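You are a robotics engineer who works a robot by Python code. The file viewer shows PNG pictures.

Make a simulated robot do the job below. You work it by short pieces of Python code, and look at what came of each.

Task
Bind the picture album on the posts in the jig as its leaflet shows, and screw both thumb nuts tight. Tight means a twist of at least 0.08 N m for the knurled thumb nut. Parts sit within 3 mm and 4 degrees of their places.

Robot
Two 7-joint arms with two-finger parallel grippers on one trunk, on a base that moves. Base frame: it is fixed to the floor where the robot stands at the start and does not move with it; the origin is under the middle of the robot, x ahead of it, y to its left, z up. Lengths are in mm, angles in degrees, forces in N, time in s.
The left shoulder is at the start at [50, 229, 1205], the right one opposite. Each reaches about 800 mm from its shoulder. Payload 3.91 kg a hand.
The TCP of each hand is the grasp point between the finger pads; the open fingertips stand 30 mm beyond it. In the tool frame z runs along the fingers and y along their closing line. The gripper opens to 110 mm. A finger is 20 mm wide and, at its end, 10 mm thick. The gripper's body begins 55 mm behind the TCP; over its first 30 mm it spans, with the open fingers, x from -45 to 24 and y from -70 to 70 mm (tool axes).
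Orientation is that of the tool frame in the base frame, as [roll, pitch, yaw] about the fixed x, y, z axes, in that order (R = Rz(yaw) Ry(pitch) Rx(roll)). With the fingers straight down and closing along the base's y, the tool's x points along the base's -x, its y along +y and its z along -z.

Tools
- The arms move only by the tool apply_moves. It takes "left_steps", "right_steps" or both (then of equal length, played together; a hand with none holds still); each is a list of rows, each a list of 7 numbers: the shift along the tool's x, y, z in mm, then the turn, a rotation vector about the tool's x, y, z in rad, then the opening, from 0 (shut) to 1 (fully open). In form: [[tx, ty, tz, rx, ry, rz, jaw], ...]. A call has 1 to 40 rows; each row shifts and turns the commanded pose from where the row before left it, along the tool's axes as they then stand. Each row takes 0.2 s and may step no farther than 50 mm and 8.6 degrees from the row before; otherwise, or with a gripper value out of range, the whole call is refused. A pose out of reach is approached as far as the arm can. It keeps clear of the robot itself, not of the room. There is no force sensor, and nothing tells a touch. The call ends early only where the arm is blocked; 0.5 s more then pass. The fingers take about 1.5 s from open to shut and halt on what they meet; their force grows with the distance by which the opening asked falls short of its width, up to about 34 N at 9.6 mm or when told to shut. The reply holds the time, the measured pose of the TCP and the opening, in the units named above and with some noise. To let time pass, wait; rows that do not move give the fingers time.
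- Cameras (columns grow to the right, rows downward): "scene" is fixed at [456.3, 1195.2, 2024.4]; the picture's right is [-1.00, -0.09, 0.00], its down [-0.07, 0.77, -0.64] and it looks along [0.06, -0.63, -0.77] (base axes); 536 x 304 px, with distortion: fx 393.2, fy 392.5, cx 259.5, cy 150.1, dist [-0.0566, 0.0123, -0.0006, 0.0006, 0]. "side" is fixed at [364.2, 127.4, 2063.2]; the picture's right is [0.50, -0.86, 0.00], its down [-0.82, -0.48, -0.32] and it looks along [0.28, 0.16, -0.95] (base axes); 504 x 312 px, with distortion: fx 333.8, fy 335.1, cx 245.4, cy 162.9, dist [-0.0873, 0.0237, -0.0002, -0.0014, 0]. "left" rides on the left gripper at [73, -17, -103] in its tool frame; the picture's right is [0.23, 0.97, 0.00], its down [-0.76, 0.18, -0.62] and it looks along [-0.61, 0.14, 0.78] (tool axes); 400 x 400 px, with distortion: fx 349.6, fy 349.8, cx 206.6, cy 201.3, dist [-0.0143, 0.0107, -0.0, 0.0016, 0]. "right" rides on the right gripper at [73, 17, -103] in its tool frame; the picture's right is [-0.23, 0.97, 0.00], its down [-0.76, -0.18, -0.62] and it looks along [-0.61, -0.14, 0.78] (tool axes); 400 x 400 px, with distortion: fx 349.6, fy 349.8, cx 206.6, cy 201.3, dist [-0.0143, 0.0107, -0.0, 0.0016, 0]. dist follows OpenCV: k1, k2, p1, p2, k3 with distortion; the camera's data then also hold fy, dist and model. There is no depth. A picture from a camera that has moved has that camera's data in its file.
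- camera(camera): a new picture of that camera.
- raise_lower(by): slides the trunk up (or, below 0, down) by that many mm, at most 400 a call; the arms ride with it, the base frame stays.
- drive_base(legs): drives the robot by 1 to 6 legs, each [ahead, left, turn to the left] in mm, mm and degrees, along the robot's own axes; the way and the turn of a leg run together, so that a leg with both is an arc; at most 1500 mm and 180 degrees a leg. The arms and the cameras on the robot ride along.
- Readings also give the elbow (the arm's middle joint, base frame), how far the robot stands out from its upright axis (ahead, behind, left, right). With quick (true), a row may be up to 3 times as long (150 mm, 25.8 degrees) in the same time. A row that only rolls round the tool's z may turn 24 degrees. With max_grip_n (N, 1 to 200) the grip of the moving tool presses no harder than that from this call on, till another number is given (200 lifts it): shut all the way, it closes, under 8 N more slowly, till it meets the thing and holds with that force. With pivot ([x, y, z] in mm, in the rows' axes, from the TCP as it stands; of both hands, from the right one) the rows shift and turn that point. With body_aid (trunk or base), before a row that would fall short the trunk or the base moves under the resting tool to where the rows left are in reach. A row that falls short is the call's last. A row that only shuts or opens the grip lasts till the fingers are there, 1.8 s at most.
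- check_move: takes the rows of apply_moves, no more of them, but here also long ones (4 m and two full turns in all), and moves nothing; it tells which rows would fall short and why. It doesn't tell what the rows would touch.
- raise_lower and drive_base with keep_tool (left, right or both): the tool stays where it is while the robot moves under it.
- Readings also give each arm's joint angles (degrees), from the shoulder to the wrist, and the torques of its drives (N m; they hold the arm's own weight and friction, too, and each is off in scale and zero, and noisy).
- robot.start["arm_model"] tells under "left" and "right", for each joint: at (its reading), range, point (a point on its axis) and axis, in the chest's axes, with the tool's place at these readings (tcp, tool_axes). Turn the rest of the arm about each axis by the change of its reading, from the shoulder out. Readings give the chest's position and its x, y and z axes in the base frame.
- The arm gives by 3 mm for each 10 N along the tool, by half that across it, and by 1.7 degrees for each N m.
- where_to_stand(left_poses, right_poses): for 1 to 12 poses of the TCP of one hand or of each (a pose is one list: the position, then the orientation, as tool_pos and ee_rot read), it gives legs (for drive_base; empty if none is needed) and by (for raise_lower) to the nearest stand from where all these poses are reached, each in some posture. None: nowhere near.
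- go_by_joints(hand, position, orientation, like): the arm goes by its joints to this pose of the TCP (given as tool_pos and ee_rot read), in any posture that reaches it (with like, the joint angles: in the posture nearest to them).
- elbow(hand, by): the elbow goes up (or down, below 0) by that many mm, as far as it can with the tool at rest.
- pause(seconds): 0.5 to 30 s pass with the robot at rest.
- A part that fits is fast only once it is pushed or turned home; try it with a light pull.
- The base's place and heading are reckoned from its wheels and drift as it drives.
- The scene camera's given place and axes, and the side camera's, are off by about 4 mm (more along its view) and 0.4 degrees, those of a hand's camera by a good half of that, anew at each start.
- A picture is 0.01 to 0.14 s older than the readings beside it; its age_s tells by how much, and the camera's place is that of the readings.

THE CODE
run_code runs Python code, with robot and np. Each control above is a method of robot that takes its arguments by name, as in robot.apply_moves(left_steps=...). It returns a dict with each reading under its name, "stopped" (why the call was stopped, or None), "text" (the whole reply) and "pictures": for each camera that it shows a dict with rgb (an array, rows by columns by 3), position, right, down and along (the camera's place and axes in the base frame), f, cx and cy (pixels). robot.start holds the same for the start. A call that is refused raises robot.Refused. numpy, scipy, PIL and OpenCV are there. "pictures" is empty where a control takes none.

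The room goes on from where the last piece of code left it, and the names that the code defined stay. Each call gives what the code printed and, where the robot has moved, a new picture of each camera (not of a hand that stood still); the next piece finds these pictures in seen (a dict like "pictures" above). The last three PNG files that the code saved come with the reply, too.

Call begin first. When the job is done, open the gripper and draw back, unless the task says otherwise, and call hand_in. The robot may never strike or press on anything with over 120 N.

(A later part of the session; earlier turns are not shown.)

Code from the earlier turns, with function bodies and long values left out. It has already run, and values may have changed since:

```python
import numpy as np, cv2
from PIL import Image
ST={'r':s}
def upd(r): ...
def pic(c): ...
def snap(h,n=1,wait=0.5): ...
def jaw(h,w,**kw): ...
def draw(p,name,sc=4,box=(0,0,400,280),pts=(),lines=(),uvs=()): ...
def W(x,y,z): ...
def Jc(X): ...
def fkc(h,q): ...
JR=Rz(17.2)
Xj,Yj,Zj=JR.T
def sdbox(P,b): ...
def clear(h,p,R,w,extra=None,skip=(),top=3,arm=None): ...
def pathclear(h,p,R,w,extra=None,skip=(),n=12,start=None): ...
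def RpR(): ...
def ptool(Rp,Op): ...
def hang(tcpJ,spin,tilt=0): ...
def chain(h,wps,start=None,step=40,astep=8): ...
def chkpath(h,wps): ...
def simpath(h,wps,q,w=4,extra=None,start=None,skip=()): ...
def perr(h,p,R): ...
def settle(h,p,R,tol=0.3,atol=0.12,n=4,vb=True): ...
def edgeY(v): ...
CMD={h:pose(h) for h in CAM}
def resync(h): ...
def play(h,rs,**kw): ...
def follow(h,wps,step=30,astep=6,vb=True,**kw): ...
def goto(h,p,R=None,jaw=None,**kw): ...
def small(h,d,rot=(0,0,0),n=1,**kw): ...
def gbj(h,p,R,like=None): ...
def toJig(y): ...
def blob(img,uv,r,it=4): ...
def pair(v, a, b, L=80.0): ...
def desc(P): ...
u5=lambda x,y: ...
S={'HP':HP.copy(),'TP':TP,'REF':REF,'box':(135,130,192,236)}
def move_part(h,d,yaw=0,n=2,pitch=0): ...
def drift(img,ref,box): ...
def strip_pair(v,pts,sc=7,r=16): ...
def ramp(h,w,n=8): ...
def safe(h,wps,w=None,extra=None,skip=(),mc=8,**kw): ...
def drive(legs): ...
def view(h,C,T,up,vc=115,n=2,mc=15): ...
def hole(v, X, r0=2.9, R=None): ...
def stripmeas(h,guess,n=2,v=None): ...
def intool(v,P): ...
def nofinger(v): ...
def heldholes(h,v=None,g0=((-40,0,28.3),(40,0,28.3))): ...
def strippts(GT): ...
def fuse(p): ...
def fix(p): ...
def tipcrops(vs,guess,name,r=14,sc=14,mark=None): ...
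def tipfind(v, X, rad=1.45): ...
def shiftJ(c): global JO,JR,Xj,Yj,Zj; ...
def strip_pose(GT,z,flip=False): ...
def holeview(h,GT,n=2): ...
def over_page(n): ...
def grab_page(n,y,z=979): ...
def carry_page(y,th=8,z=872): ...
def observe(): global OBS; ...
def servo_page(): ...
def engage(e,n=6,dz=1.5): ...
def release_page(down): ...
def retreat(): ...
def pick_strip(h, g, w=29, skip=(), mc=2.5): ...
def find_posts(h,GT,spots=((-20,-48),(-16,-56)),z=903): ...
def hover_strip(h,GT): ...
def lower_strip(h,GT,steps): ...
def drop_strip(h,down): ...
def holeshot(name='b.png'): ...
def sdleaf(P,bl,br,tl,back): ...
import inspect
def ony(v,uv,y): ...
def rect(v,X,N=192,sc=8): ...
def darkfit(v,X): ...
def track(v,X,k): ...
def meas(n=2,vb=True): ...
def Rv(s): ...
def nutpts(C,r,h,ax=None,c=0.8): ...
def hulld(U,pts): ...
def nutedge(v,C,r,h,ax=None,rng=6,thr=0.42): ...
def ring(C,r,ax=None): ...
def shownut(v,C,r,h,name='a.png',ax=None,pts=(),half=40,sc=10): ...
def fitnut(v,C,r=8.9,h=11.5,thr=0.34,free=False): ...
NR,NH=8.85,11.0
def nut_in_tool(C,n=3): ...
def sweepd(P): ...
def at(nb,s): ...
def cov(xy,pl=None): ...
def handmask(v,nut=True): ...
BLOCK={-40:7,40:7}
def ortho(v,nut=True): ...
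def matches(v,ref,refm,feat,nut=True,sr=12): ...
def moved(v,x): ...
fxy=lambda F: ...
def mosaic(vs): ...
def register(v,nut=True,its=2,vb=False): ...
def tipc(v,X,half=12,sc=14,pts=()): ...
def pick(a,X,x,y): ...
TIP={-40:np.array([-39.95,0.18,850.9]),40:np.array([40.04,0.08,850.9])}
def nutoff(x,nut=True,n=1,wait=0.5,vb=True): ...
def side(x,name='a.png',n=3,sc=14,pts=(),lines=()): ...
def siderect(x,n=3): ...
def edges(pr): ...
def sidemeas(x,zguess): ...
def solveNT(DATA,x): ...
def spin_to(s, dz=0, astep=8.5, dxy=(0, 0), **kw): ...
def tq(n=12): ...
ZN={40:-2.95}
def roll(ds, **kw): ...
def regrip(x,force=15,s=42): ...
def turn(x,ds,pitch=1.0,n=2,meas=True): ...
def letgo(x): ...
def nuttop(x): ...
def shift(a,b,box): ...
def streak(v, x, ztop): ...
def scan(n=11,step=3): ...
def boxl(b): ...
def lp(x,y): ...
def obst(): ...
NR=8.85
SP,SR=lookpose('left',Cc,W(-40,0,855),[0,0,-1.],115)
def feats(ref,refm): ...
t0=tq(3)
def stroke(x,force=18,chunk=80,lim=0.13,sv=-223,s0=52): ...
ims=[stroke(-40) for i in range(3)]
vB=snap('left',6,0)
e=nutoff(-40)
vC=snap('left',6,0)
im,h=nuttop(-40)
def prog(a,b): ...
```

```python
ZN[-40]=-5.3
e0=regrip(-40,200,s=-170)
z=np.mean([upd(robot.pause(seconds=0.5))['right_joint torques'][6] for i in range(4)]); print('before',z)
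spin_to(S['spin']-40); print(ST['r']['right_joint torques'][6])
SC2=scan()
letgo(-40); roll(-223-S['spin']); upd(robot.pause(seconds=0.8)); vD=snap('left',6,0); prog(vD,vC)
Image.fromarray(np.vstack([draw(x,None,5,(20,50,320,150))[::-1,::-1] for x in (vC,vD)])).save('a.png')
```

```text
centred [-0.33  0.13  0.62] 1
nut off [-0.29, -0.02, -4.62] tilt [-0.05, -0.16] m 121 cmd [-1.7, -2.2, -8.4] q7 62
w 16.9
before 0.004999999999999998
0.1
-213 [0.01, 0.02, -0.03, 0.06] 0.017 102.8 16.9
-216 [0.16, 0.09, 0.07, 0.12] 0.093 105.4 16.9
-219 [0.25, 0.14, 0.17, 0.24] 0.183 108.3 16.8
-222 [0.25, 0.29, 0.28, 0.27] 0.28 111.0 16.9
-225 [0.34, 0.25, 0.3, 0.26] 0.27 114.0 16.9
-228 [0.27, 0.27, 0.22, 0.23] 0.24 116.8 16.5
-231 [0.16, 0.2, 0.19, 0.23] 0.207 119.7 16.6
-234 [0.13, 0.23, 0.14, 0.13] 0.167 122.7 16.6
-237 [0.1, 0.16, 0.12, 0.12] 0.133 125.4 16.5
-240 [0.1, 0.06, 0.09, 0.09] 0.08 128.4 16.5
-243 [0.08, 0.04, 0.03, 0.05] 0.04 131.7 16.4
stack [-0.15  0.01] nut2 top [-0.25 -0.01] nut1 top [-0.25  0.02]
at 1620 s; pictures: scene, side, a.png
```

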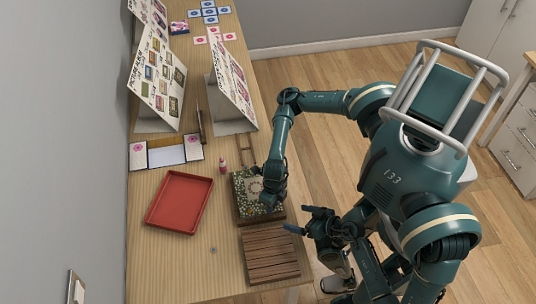

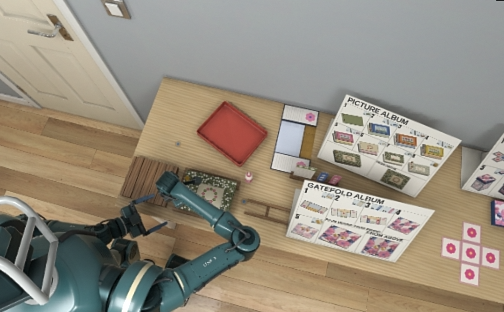

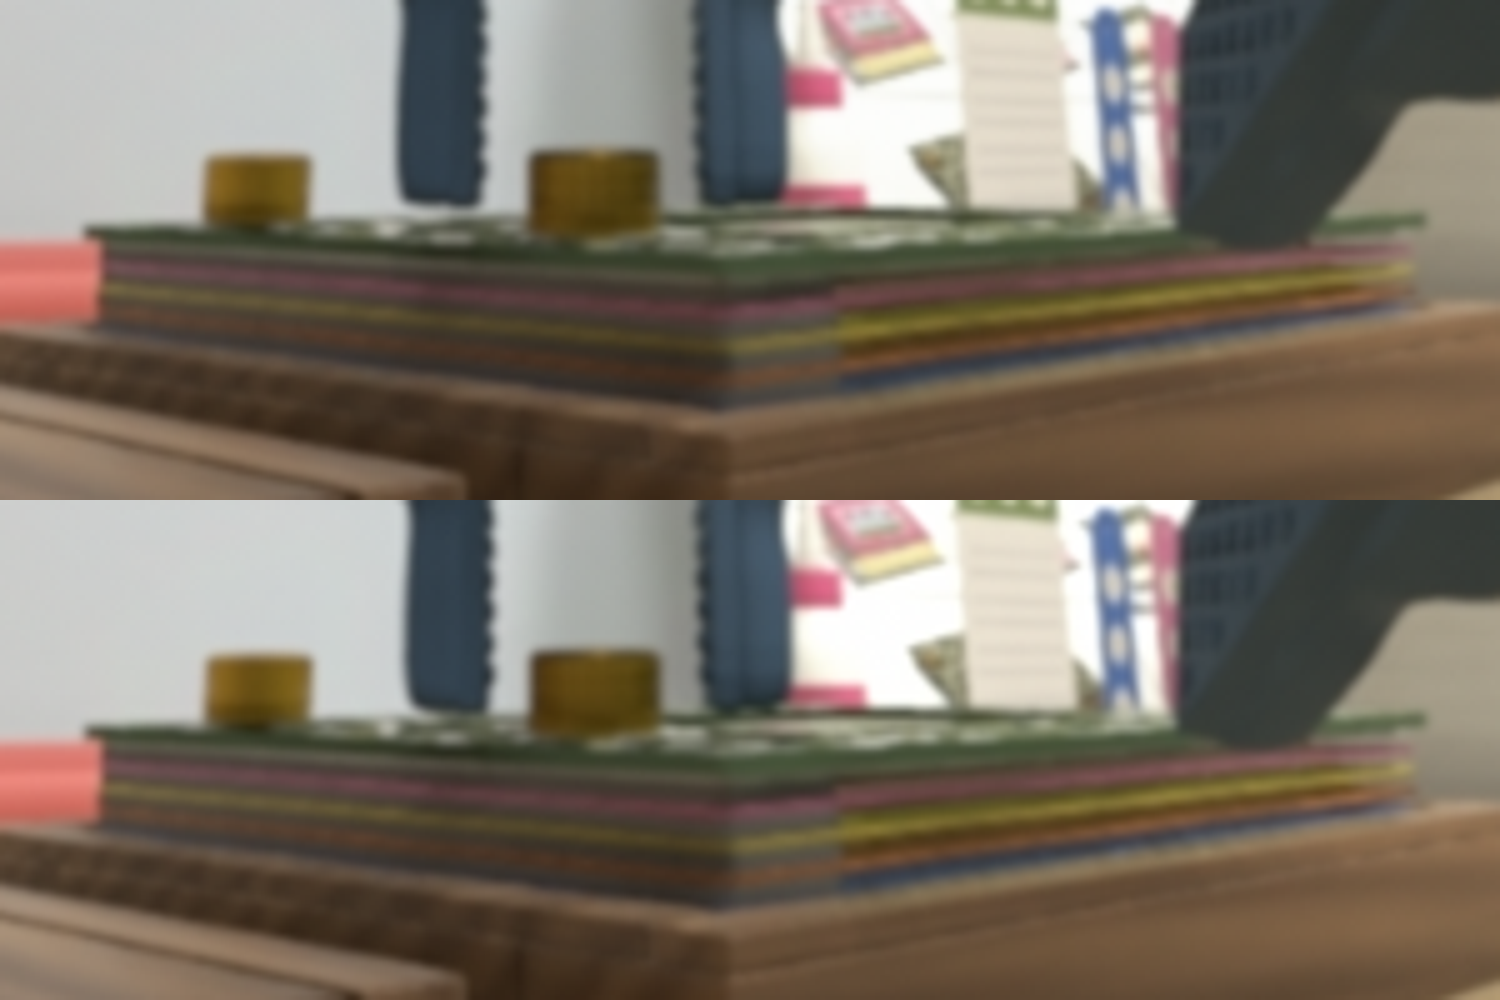

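```python
small('right',(0,0,25),n=4); e=nutoff(40); small('right',(-e[0],-e[1],0),n=6); e=nutoff(40); small('right',(-e[0]*.6,-e[1]*.6,9-e[2]),n=3); e=nutoff(40)
v=S['vr']; Cn,_,_,pts,m=fitnut(v,W(TIP[40][0],TIP[40][1],845.2),NR,NH,thr=.4); print(Jc(Cn),m)
assert np.hypot(*(Jc(Cn)-TIP[40])[:2])<1.5
small('right',(-e[0]*.6,-e[1]*.6,-4.6-e[2]),n=6); ZN[40]=-5.2
e0=regrip(40,200,s=-207)
SC3=scan(9)
letgo(40); small('right',(0,0,30),n=5); upd(robot.pause(seconds=0.8)); vE=snap('left',6,0); prog(vE,vD)
Image.fromarray(draw(vE,None,5,(20,50,320,150))[::-1,::-1]).save('a.png')
```

```text
nut off [-80.68, 0.76, 20.11] tilt [-0.14, -0.17] m 129 cmd [-81.8, -2.3, 16.6] q7 114
nut off [0.23, -1.01, 21.95] tilt [-0.13, -0.18] m 176 cmd [-1.2, -3.0, 16.6] q7 102
nut off [-0.04, -1.37, 7.98] tilt [-0.12, -0.11] m 152 cmd [-1.3, -2.4, 3.7] q7 101
[ 39.97   0.82 845.2 ] 0.3453901811750537
centred [ 0.04 -0.07 -0.06] 4
nut off [0.1, -0.12, -5.26] tilt [-0.04, -0.15] m 145 cmd [-1.6, -1.7, -8.6] q7 85
w 16.9
-210 [0.16, 0.07, 0.05, 0.07] 0.063 88.2 16.8
-213 [0.07, 0.04, -0.03, -0.01] 0.0 91.0 16.5
-216 [0.15, 0.07, 0.09, 0.1] 0.087 93.8 16.5
-219 [0.25, 0.17, 0.19, 0.23] 0.197 96.8 16.5
-222 [0.3, 0.27, 0.29, 0.29] 0.283 99.6 16.5
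-225 [0.29, 0.23, 0.23, 0.22] 0.227 102.5 16.6
-228 [0.27, 0.23, 0.26, 0.25] 0.247 105.5 17.1
-231 [0.22, 0.23, 0.11, 0.2] 0.18 108.7 17.0
-234 [0.23, 0.13, 0.15, 0.13] 0.137 111.5 17.0
stack [0.34 0.05] nut2 top [ 0.18 -0.2 ] nut1 top [0.18 0.05]
at 1658 s; pictures: scene, right, side, a.png
```

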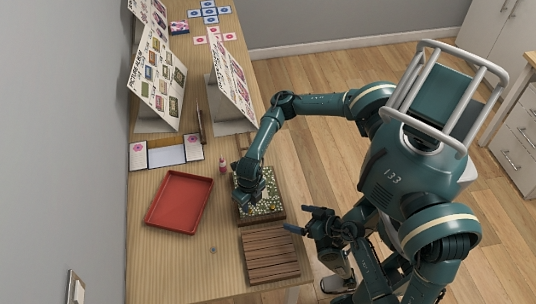

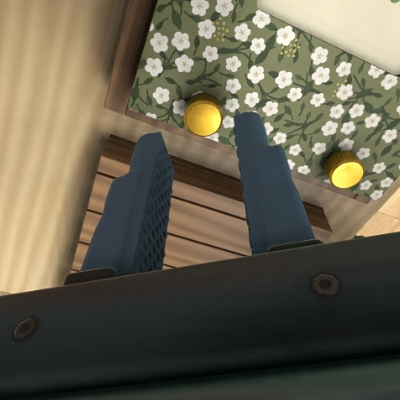

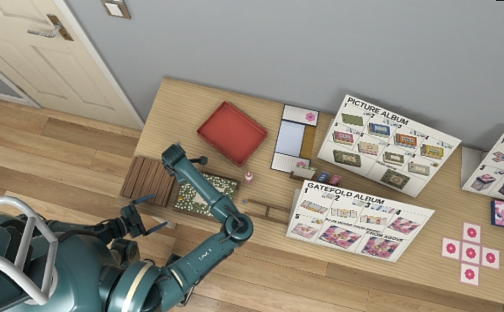

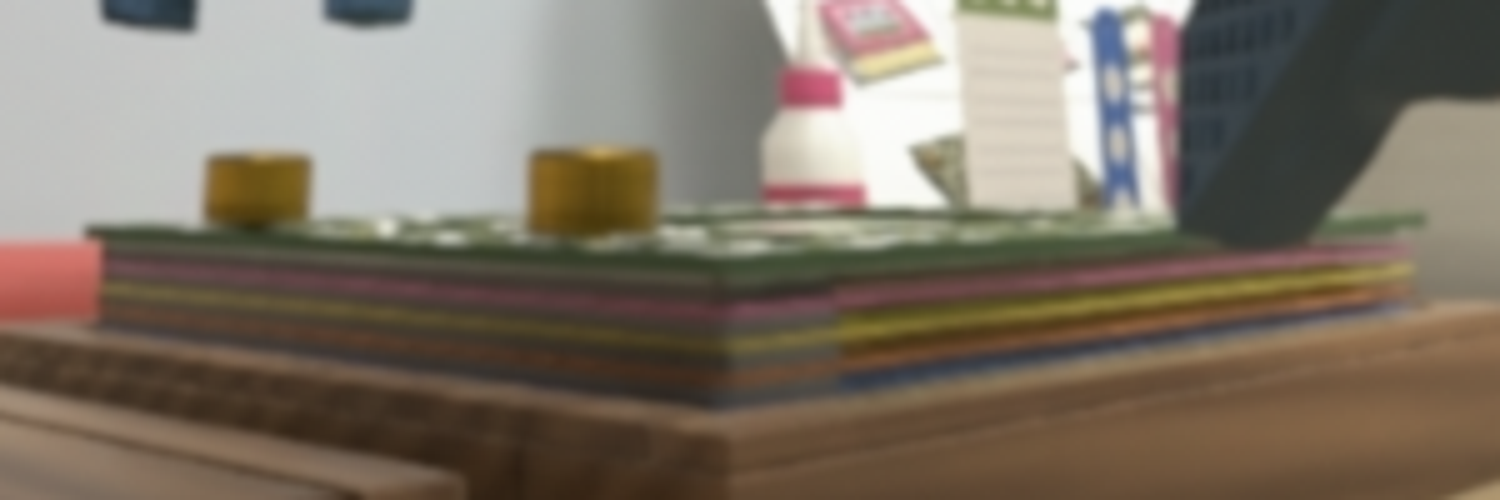

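```python
safe('left',[(SP+JR@np.array([10,25,60.]),SR),(SP+JR@np.array([110,110,150.]),SR)],mc=15,step=15)
jaw('right',70)
safe('right',[(W(30,-10,980),Rv(-200)),(W(0,-60,1040),Rv(-120))],mc=10,step=20)
vt=view('right',W(0,-40,1190),W(0,-85,845),Yj*1.0,vc=105,n=3)
draw(vt,'a.png',4,(60,0,360,250));
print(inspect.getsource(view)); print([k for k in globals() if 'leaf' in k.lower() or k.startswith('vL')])
```

```text
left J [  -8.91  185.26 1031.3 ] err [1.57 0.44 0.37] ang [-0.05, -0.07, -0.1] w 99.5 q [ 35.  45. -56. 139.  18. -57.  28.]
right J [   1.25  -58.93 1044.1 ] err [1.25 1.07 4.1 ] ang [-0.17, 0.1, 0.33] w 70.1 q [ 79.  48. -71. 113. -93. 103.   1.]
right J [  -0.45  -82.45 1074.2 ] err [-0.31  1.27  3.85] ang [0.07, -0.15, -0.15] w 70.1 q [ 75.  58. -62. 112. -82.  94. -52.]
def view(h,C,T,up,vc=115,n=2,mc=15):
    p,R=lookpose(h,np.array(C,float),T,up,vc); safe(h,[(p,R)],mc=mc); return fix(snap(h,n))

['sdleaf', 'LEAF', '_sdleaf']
at 1669 s; pictures: scene, right, left, side, a.png
```

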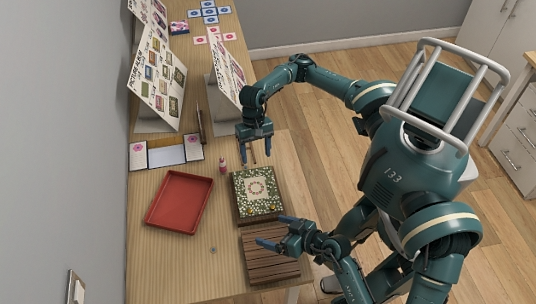

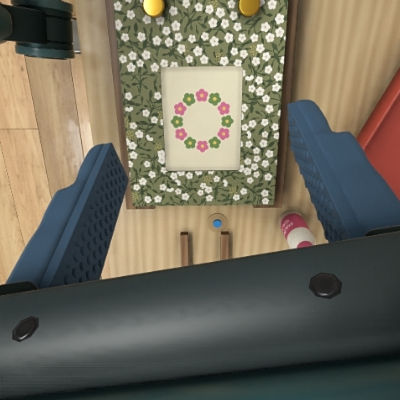

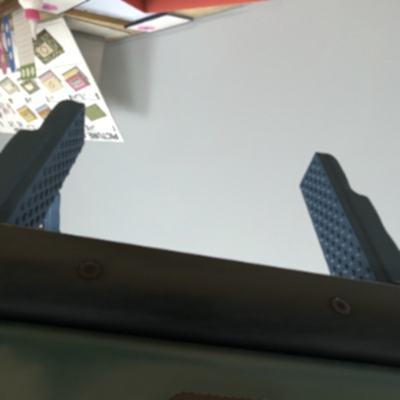

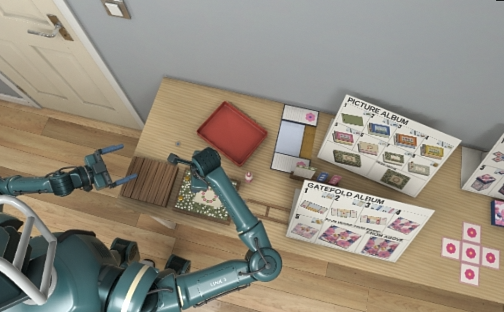

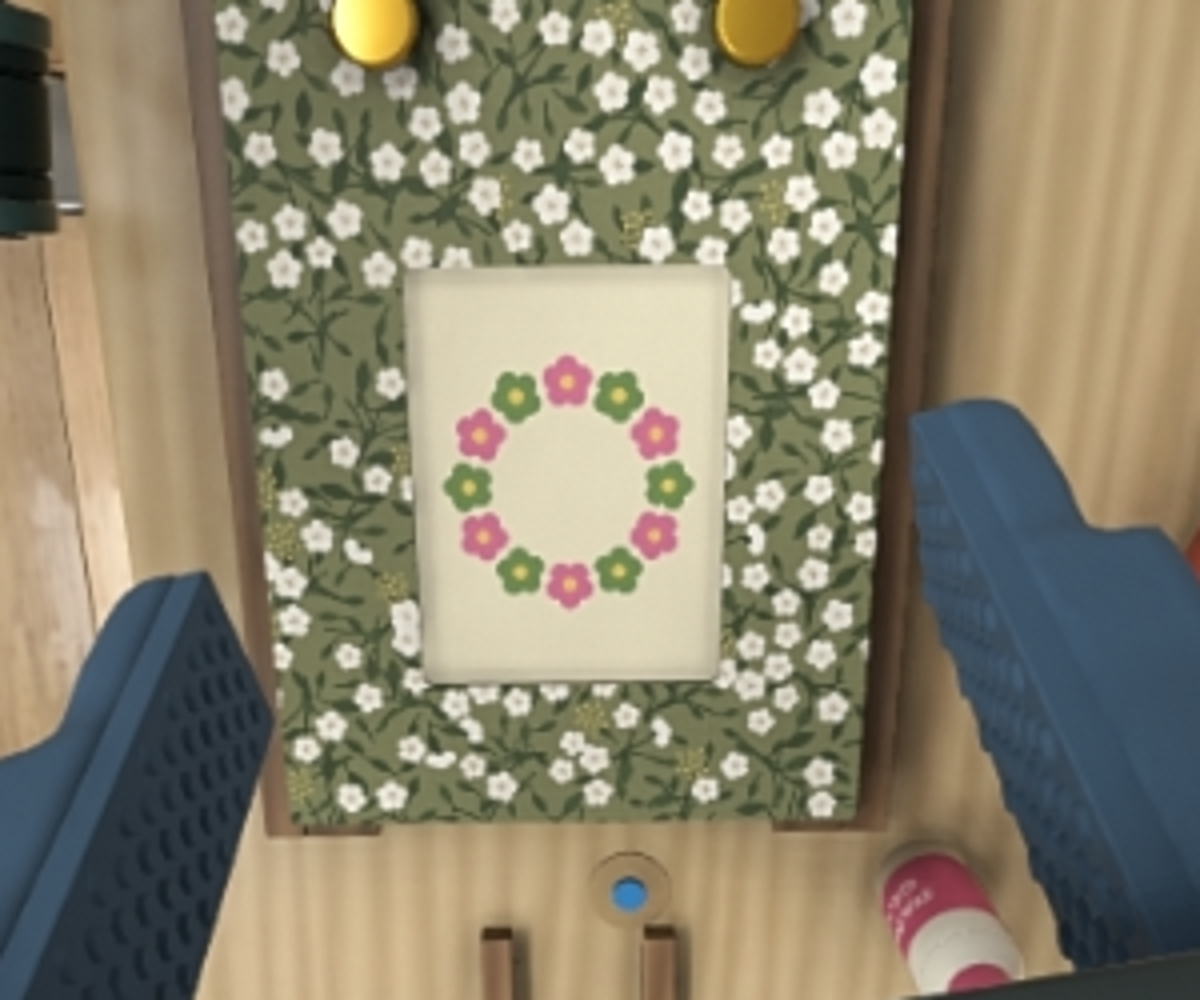

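```python
jaw('right',110,max_grip_n=200); jaw('left',110)
safe('right',[(W(-40,-140,1130),Rv(-110)),(W(-110,-200,1160),Rv(-110))],mc=15,step=20)
p,R=CMD['left']
try: safe('left',[(p+JR@np.array([10,90,60.]),R)],mc=15,step=20)
except Exception as ex: print(ex)
upd(robot.pause(seconds=2))
s0=robot.start['pictures']; a=pic('side'); b=pic('scene')
Image.fromarray(np.vstack([draw(s0['side'],None,4,(100,60,504,290)),draw(a,None,4,(100,60,504,290))])).save('a.png')
Image.fromarray(np.hstack([draw(s0['scene'],None,4,(120,0,330,304)),draw(b,None,4,(120,0,330,304))])).save('b.png')
```

```text
right J [-110.71 -198.62 1163.8 ] err [-0.71  1.38  3.8 ] ang [0.13, 0.06, 0.13] w 110.0 q [ 97.  80. -66. 124. -70. 114. -23.]
left J [   1.02  275.05 1092.6 ] err [1.5  0.23 1.67] ang [-0.14, -0.1, 0.1] w 110.1 q [ 41.  69. -46. 143.  44. -43.  24.]
at 1677 s; pictures: scene, right, left, side, a.png, b.png
```

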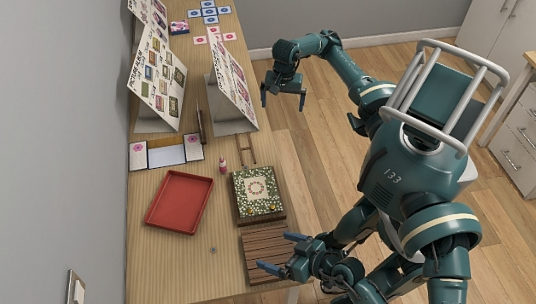

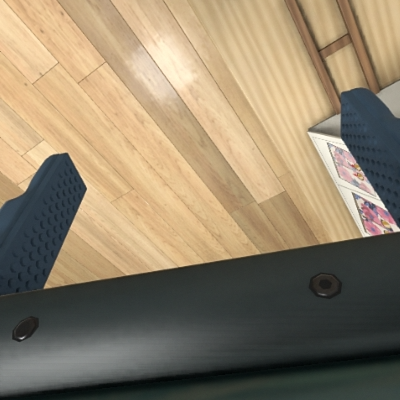

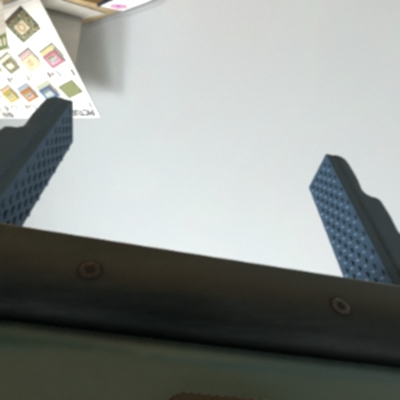

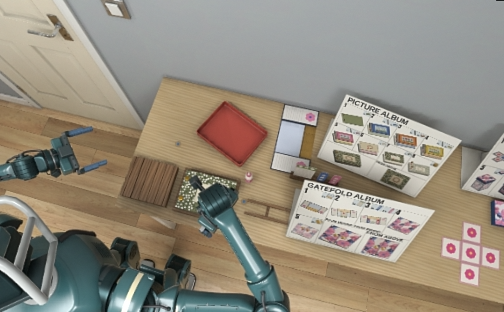

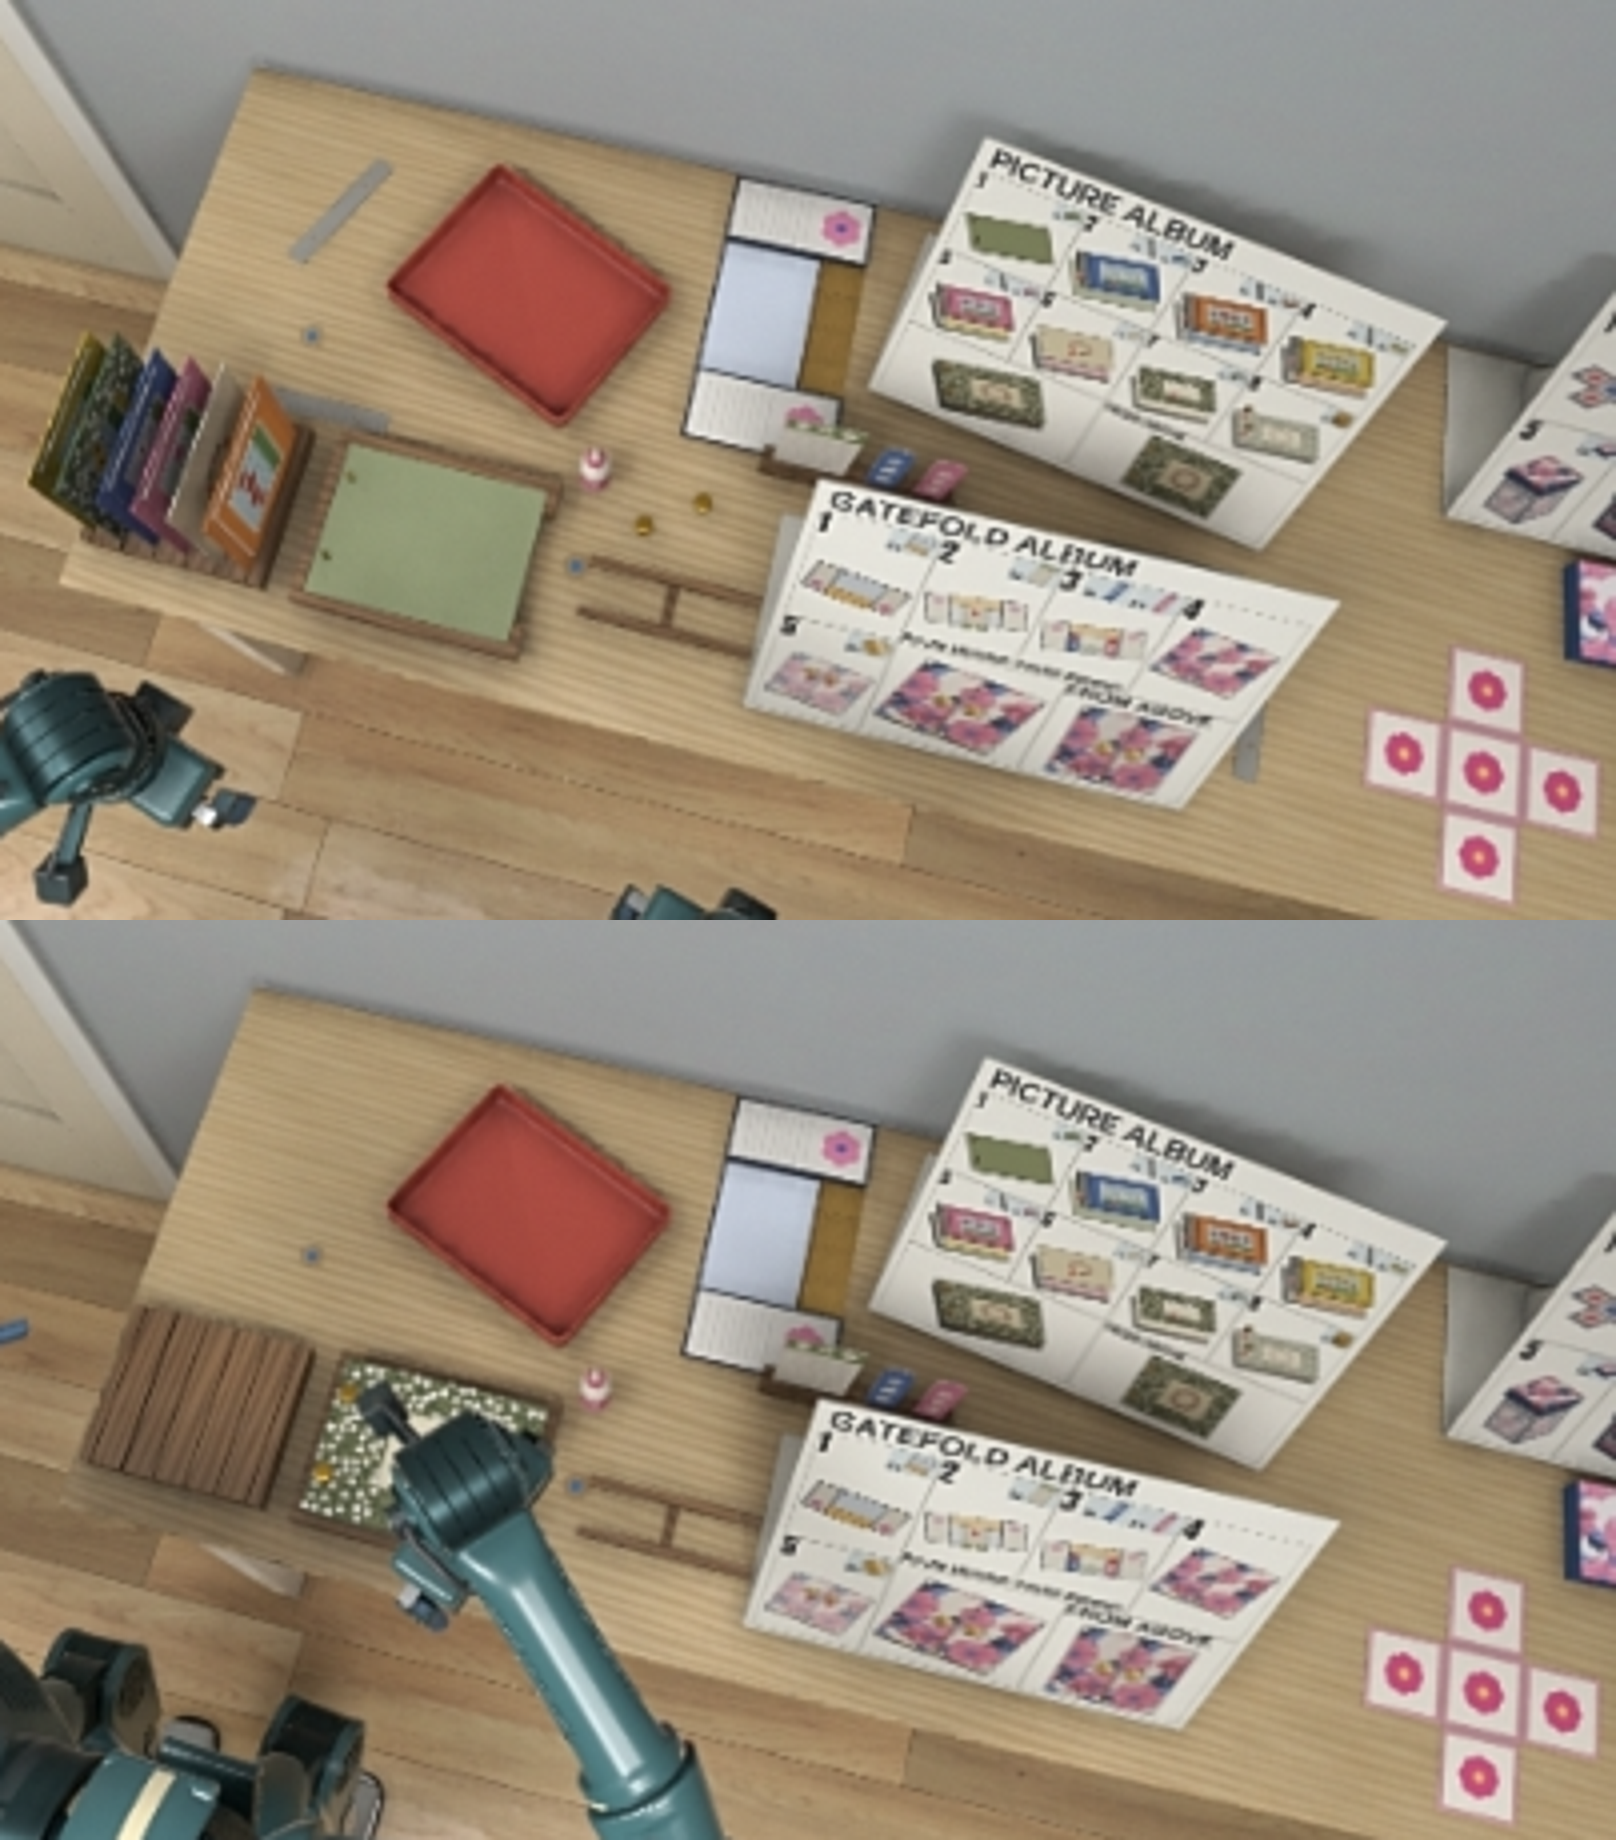

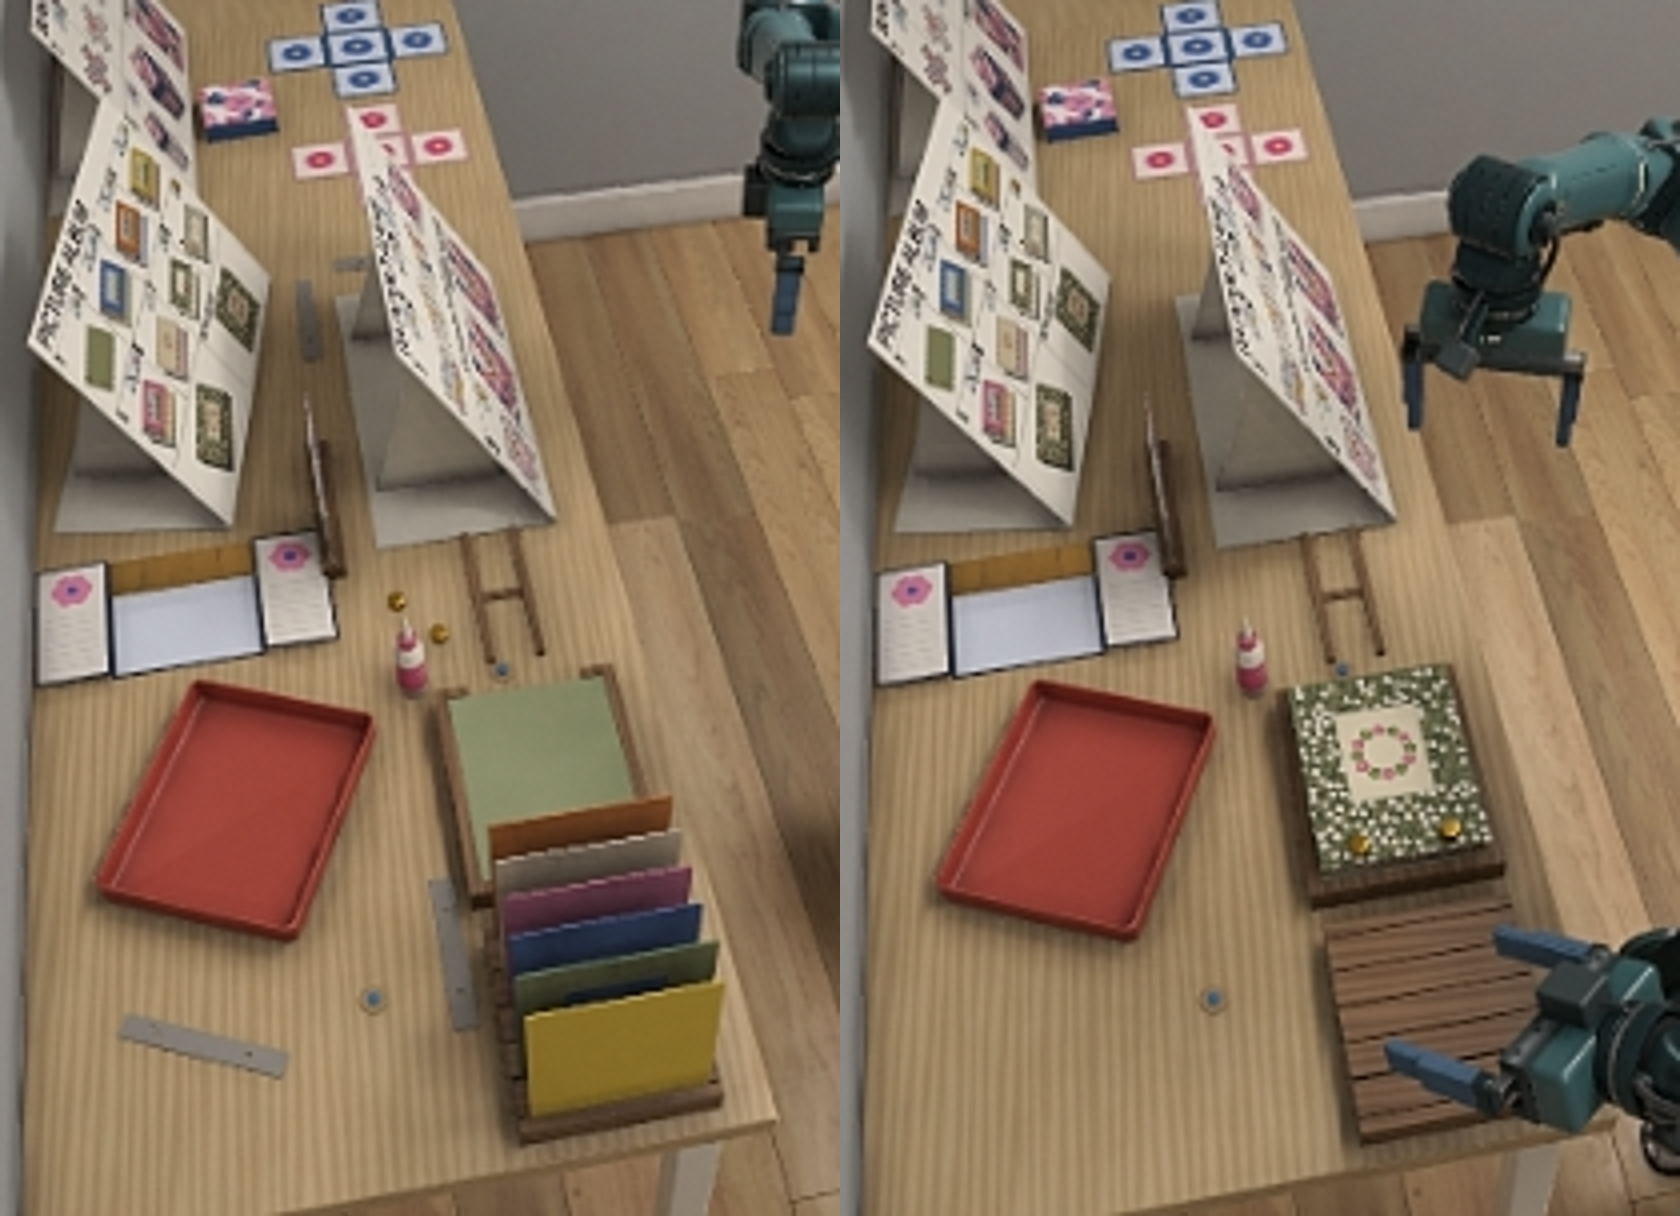

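Request:
hand_in()

```text
Handed in.
```

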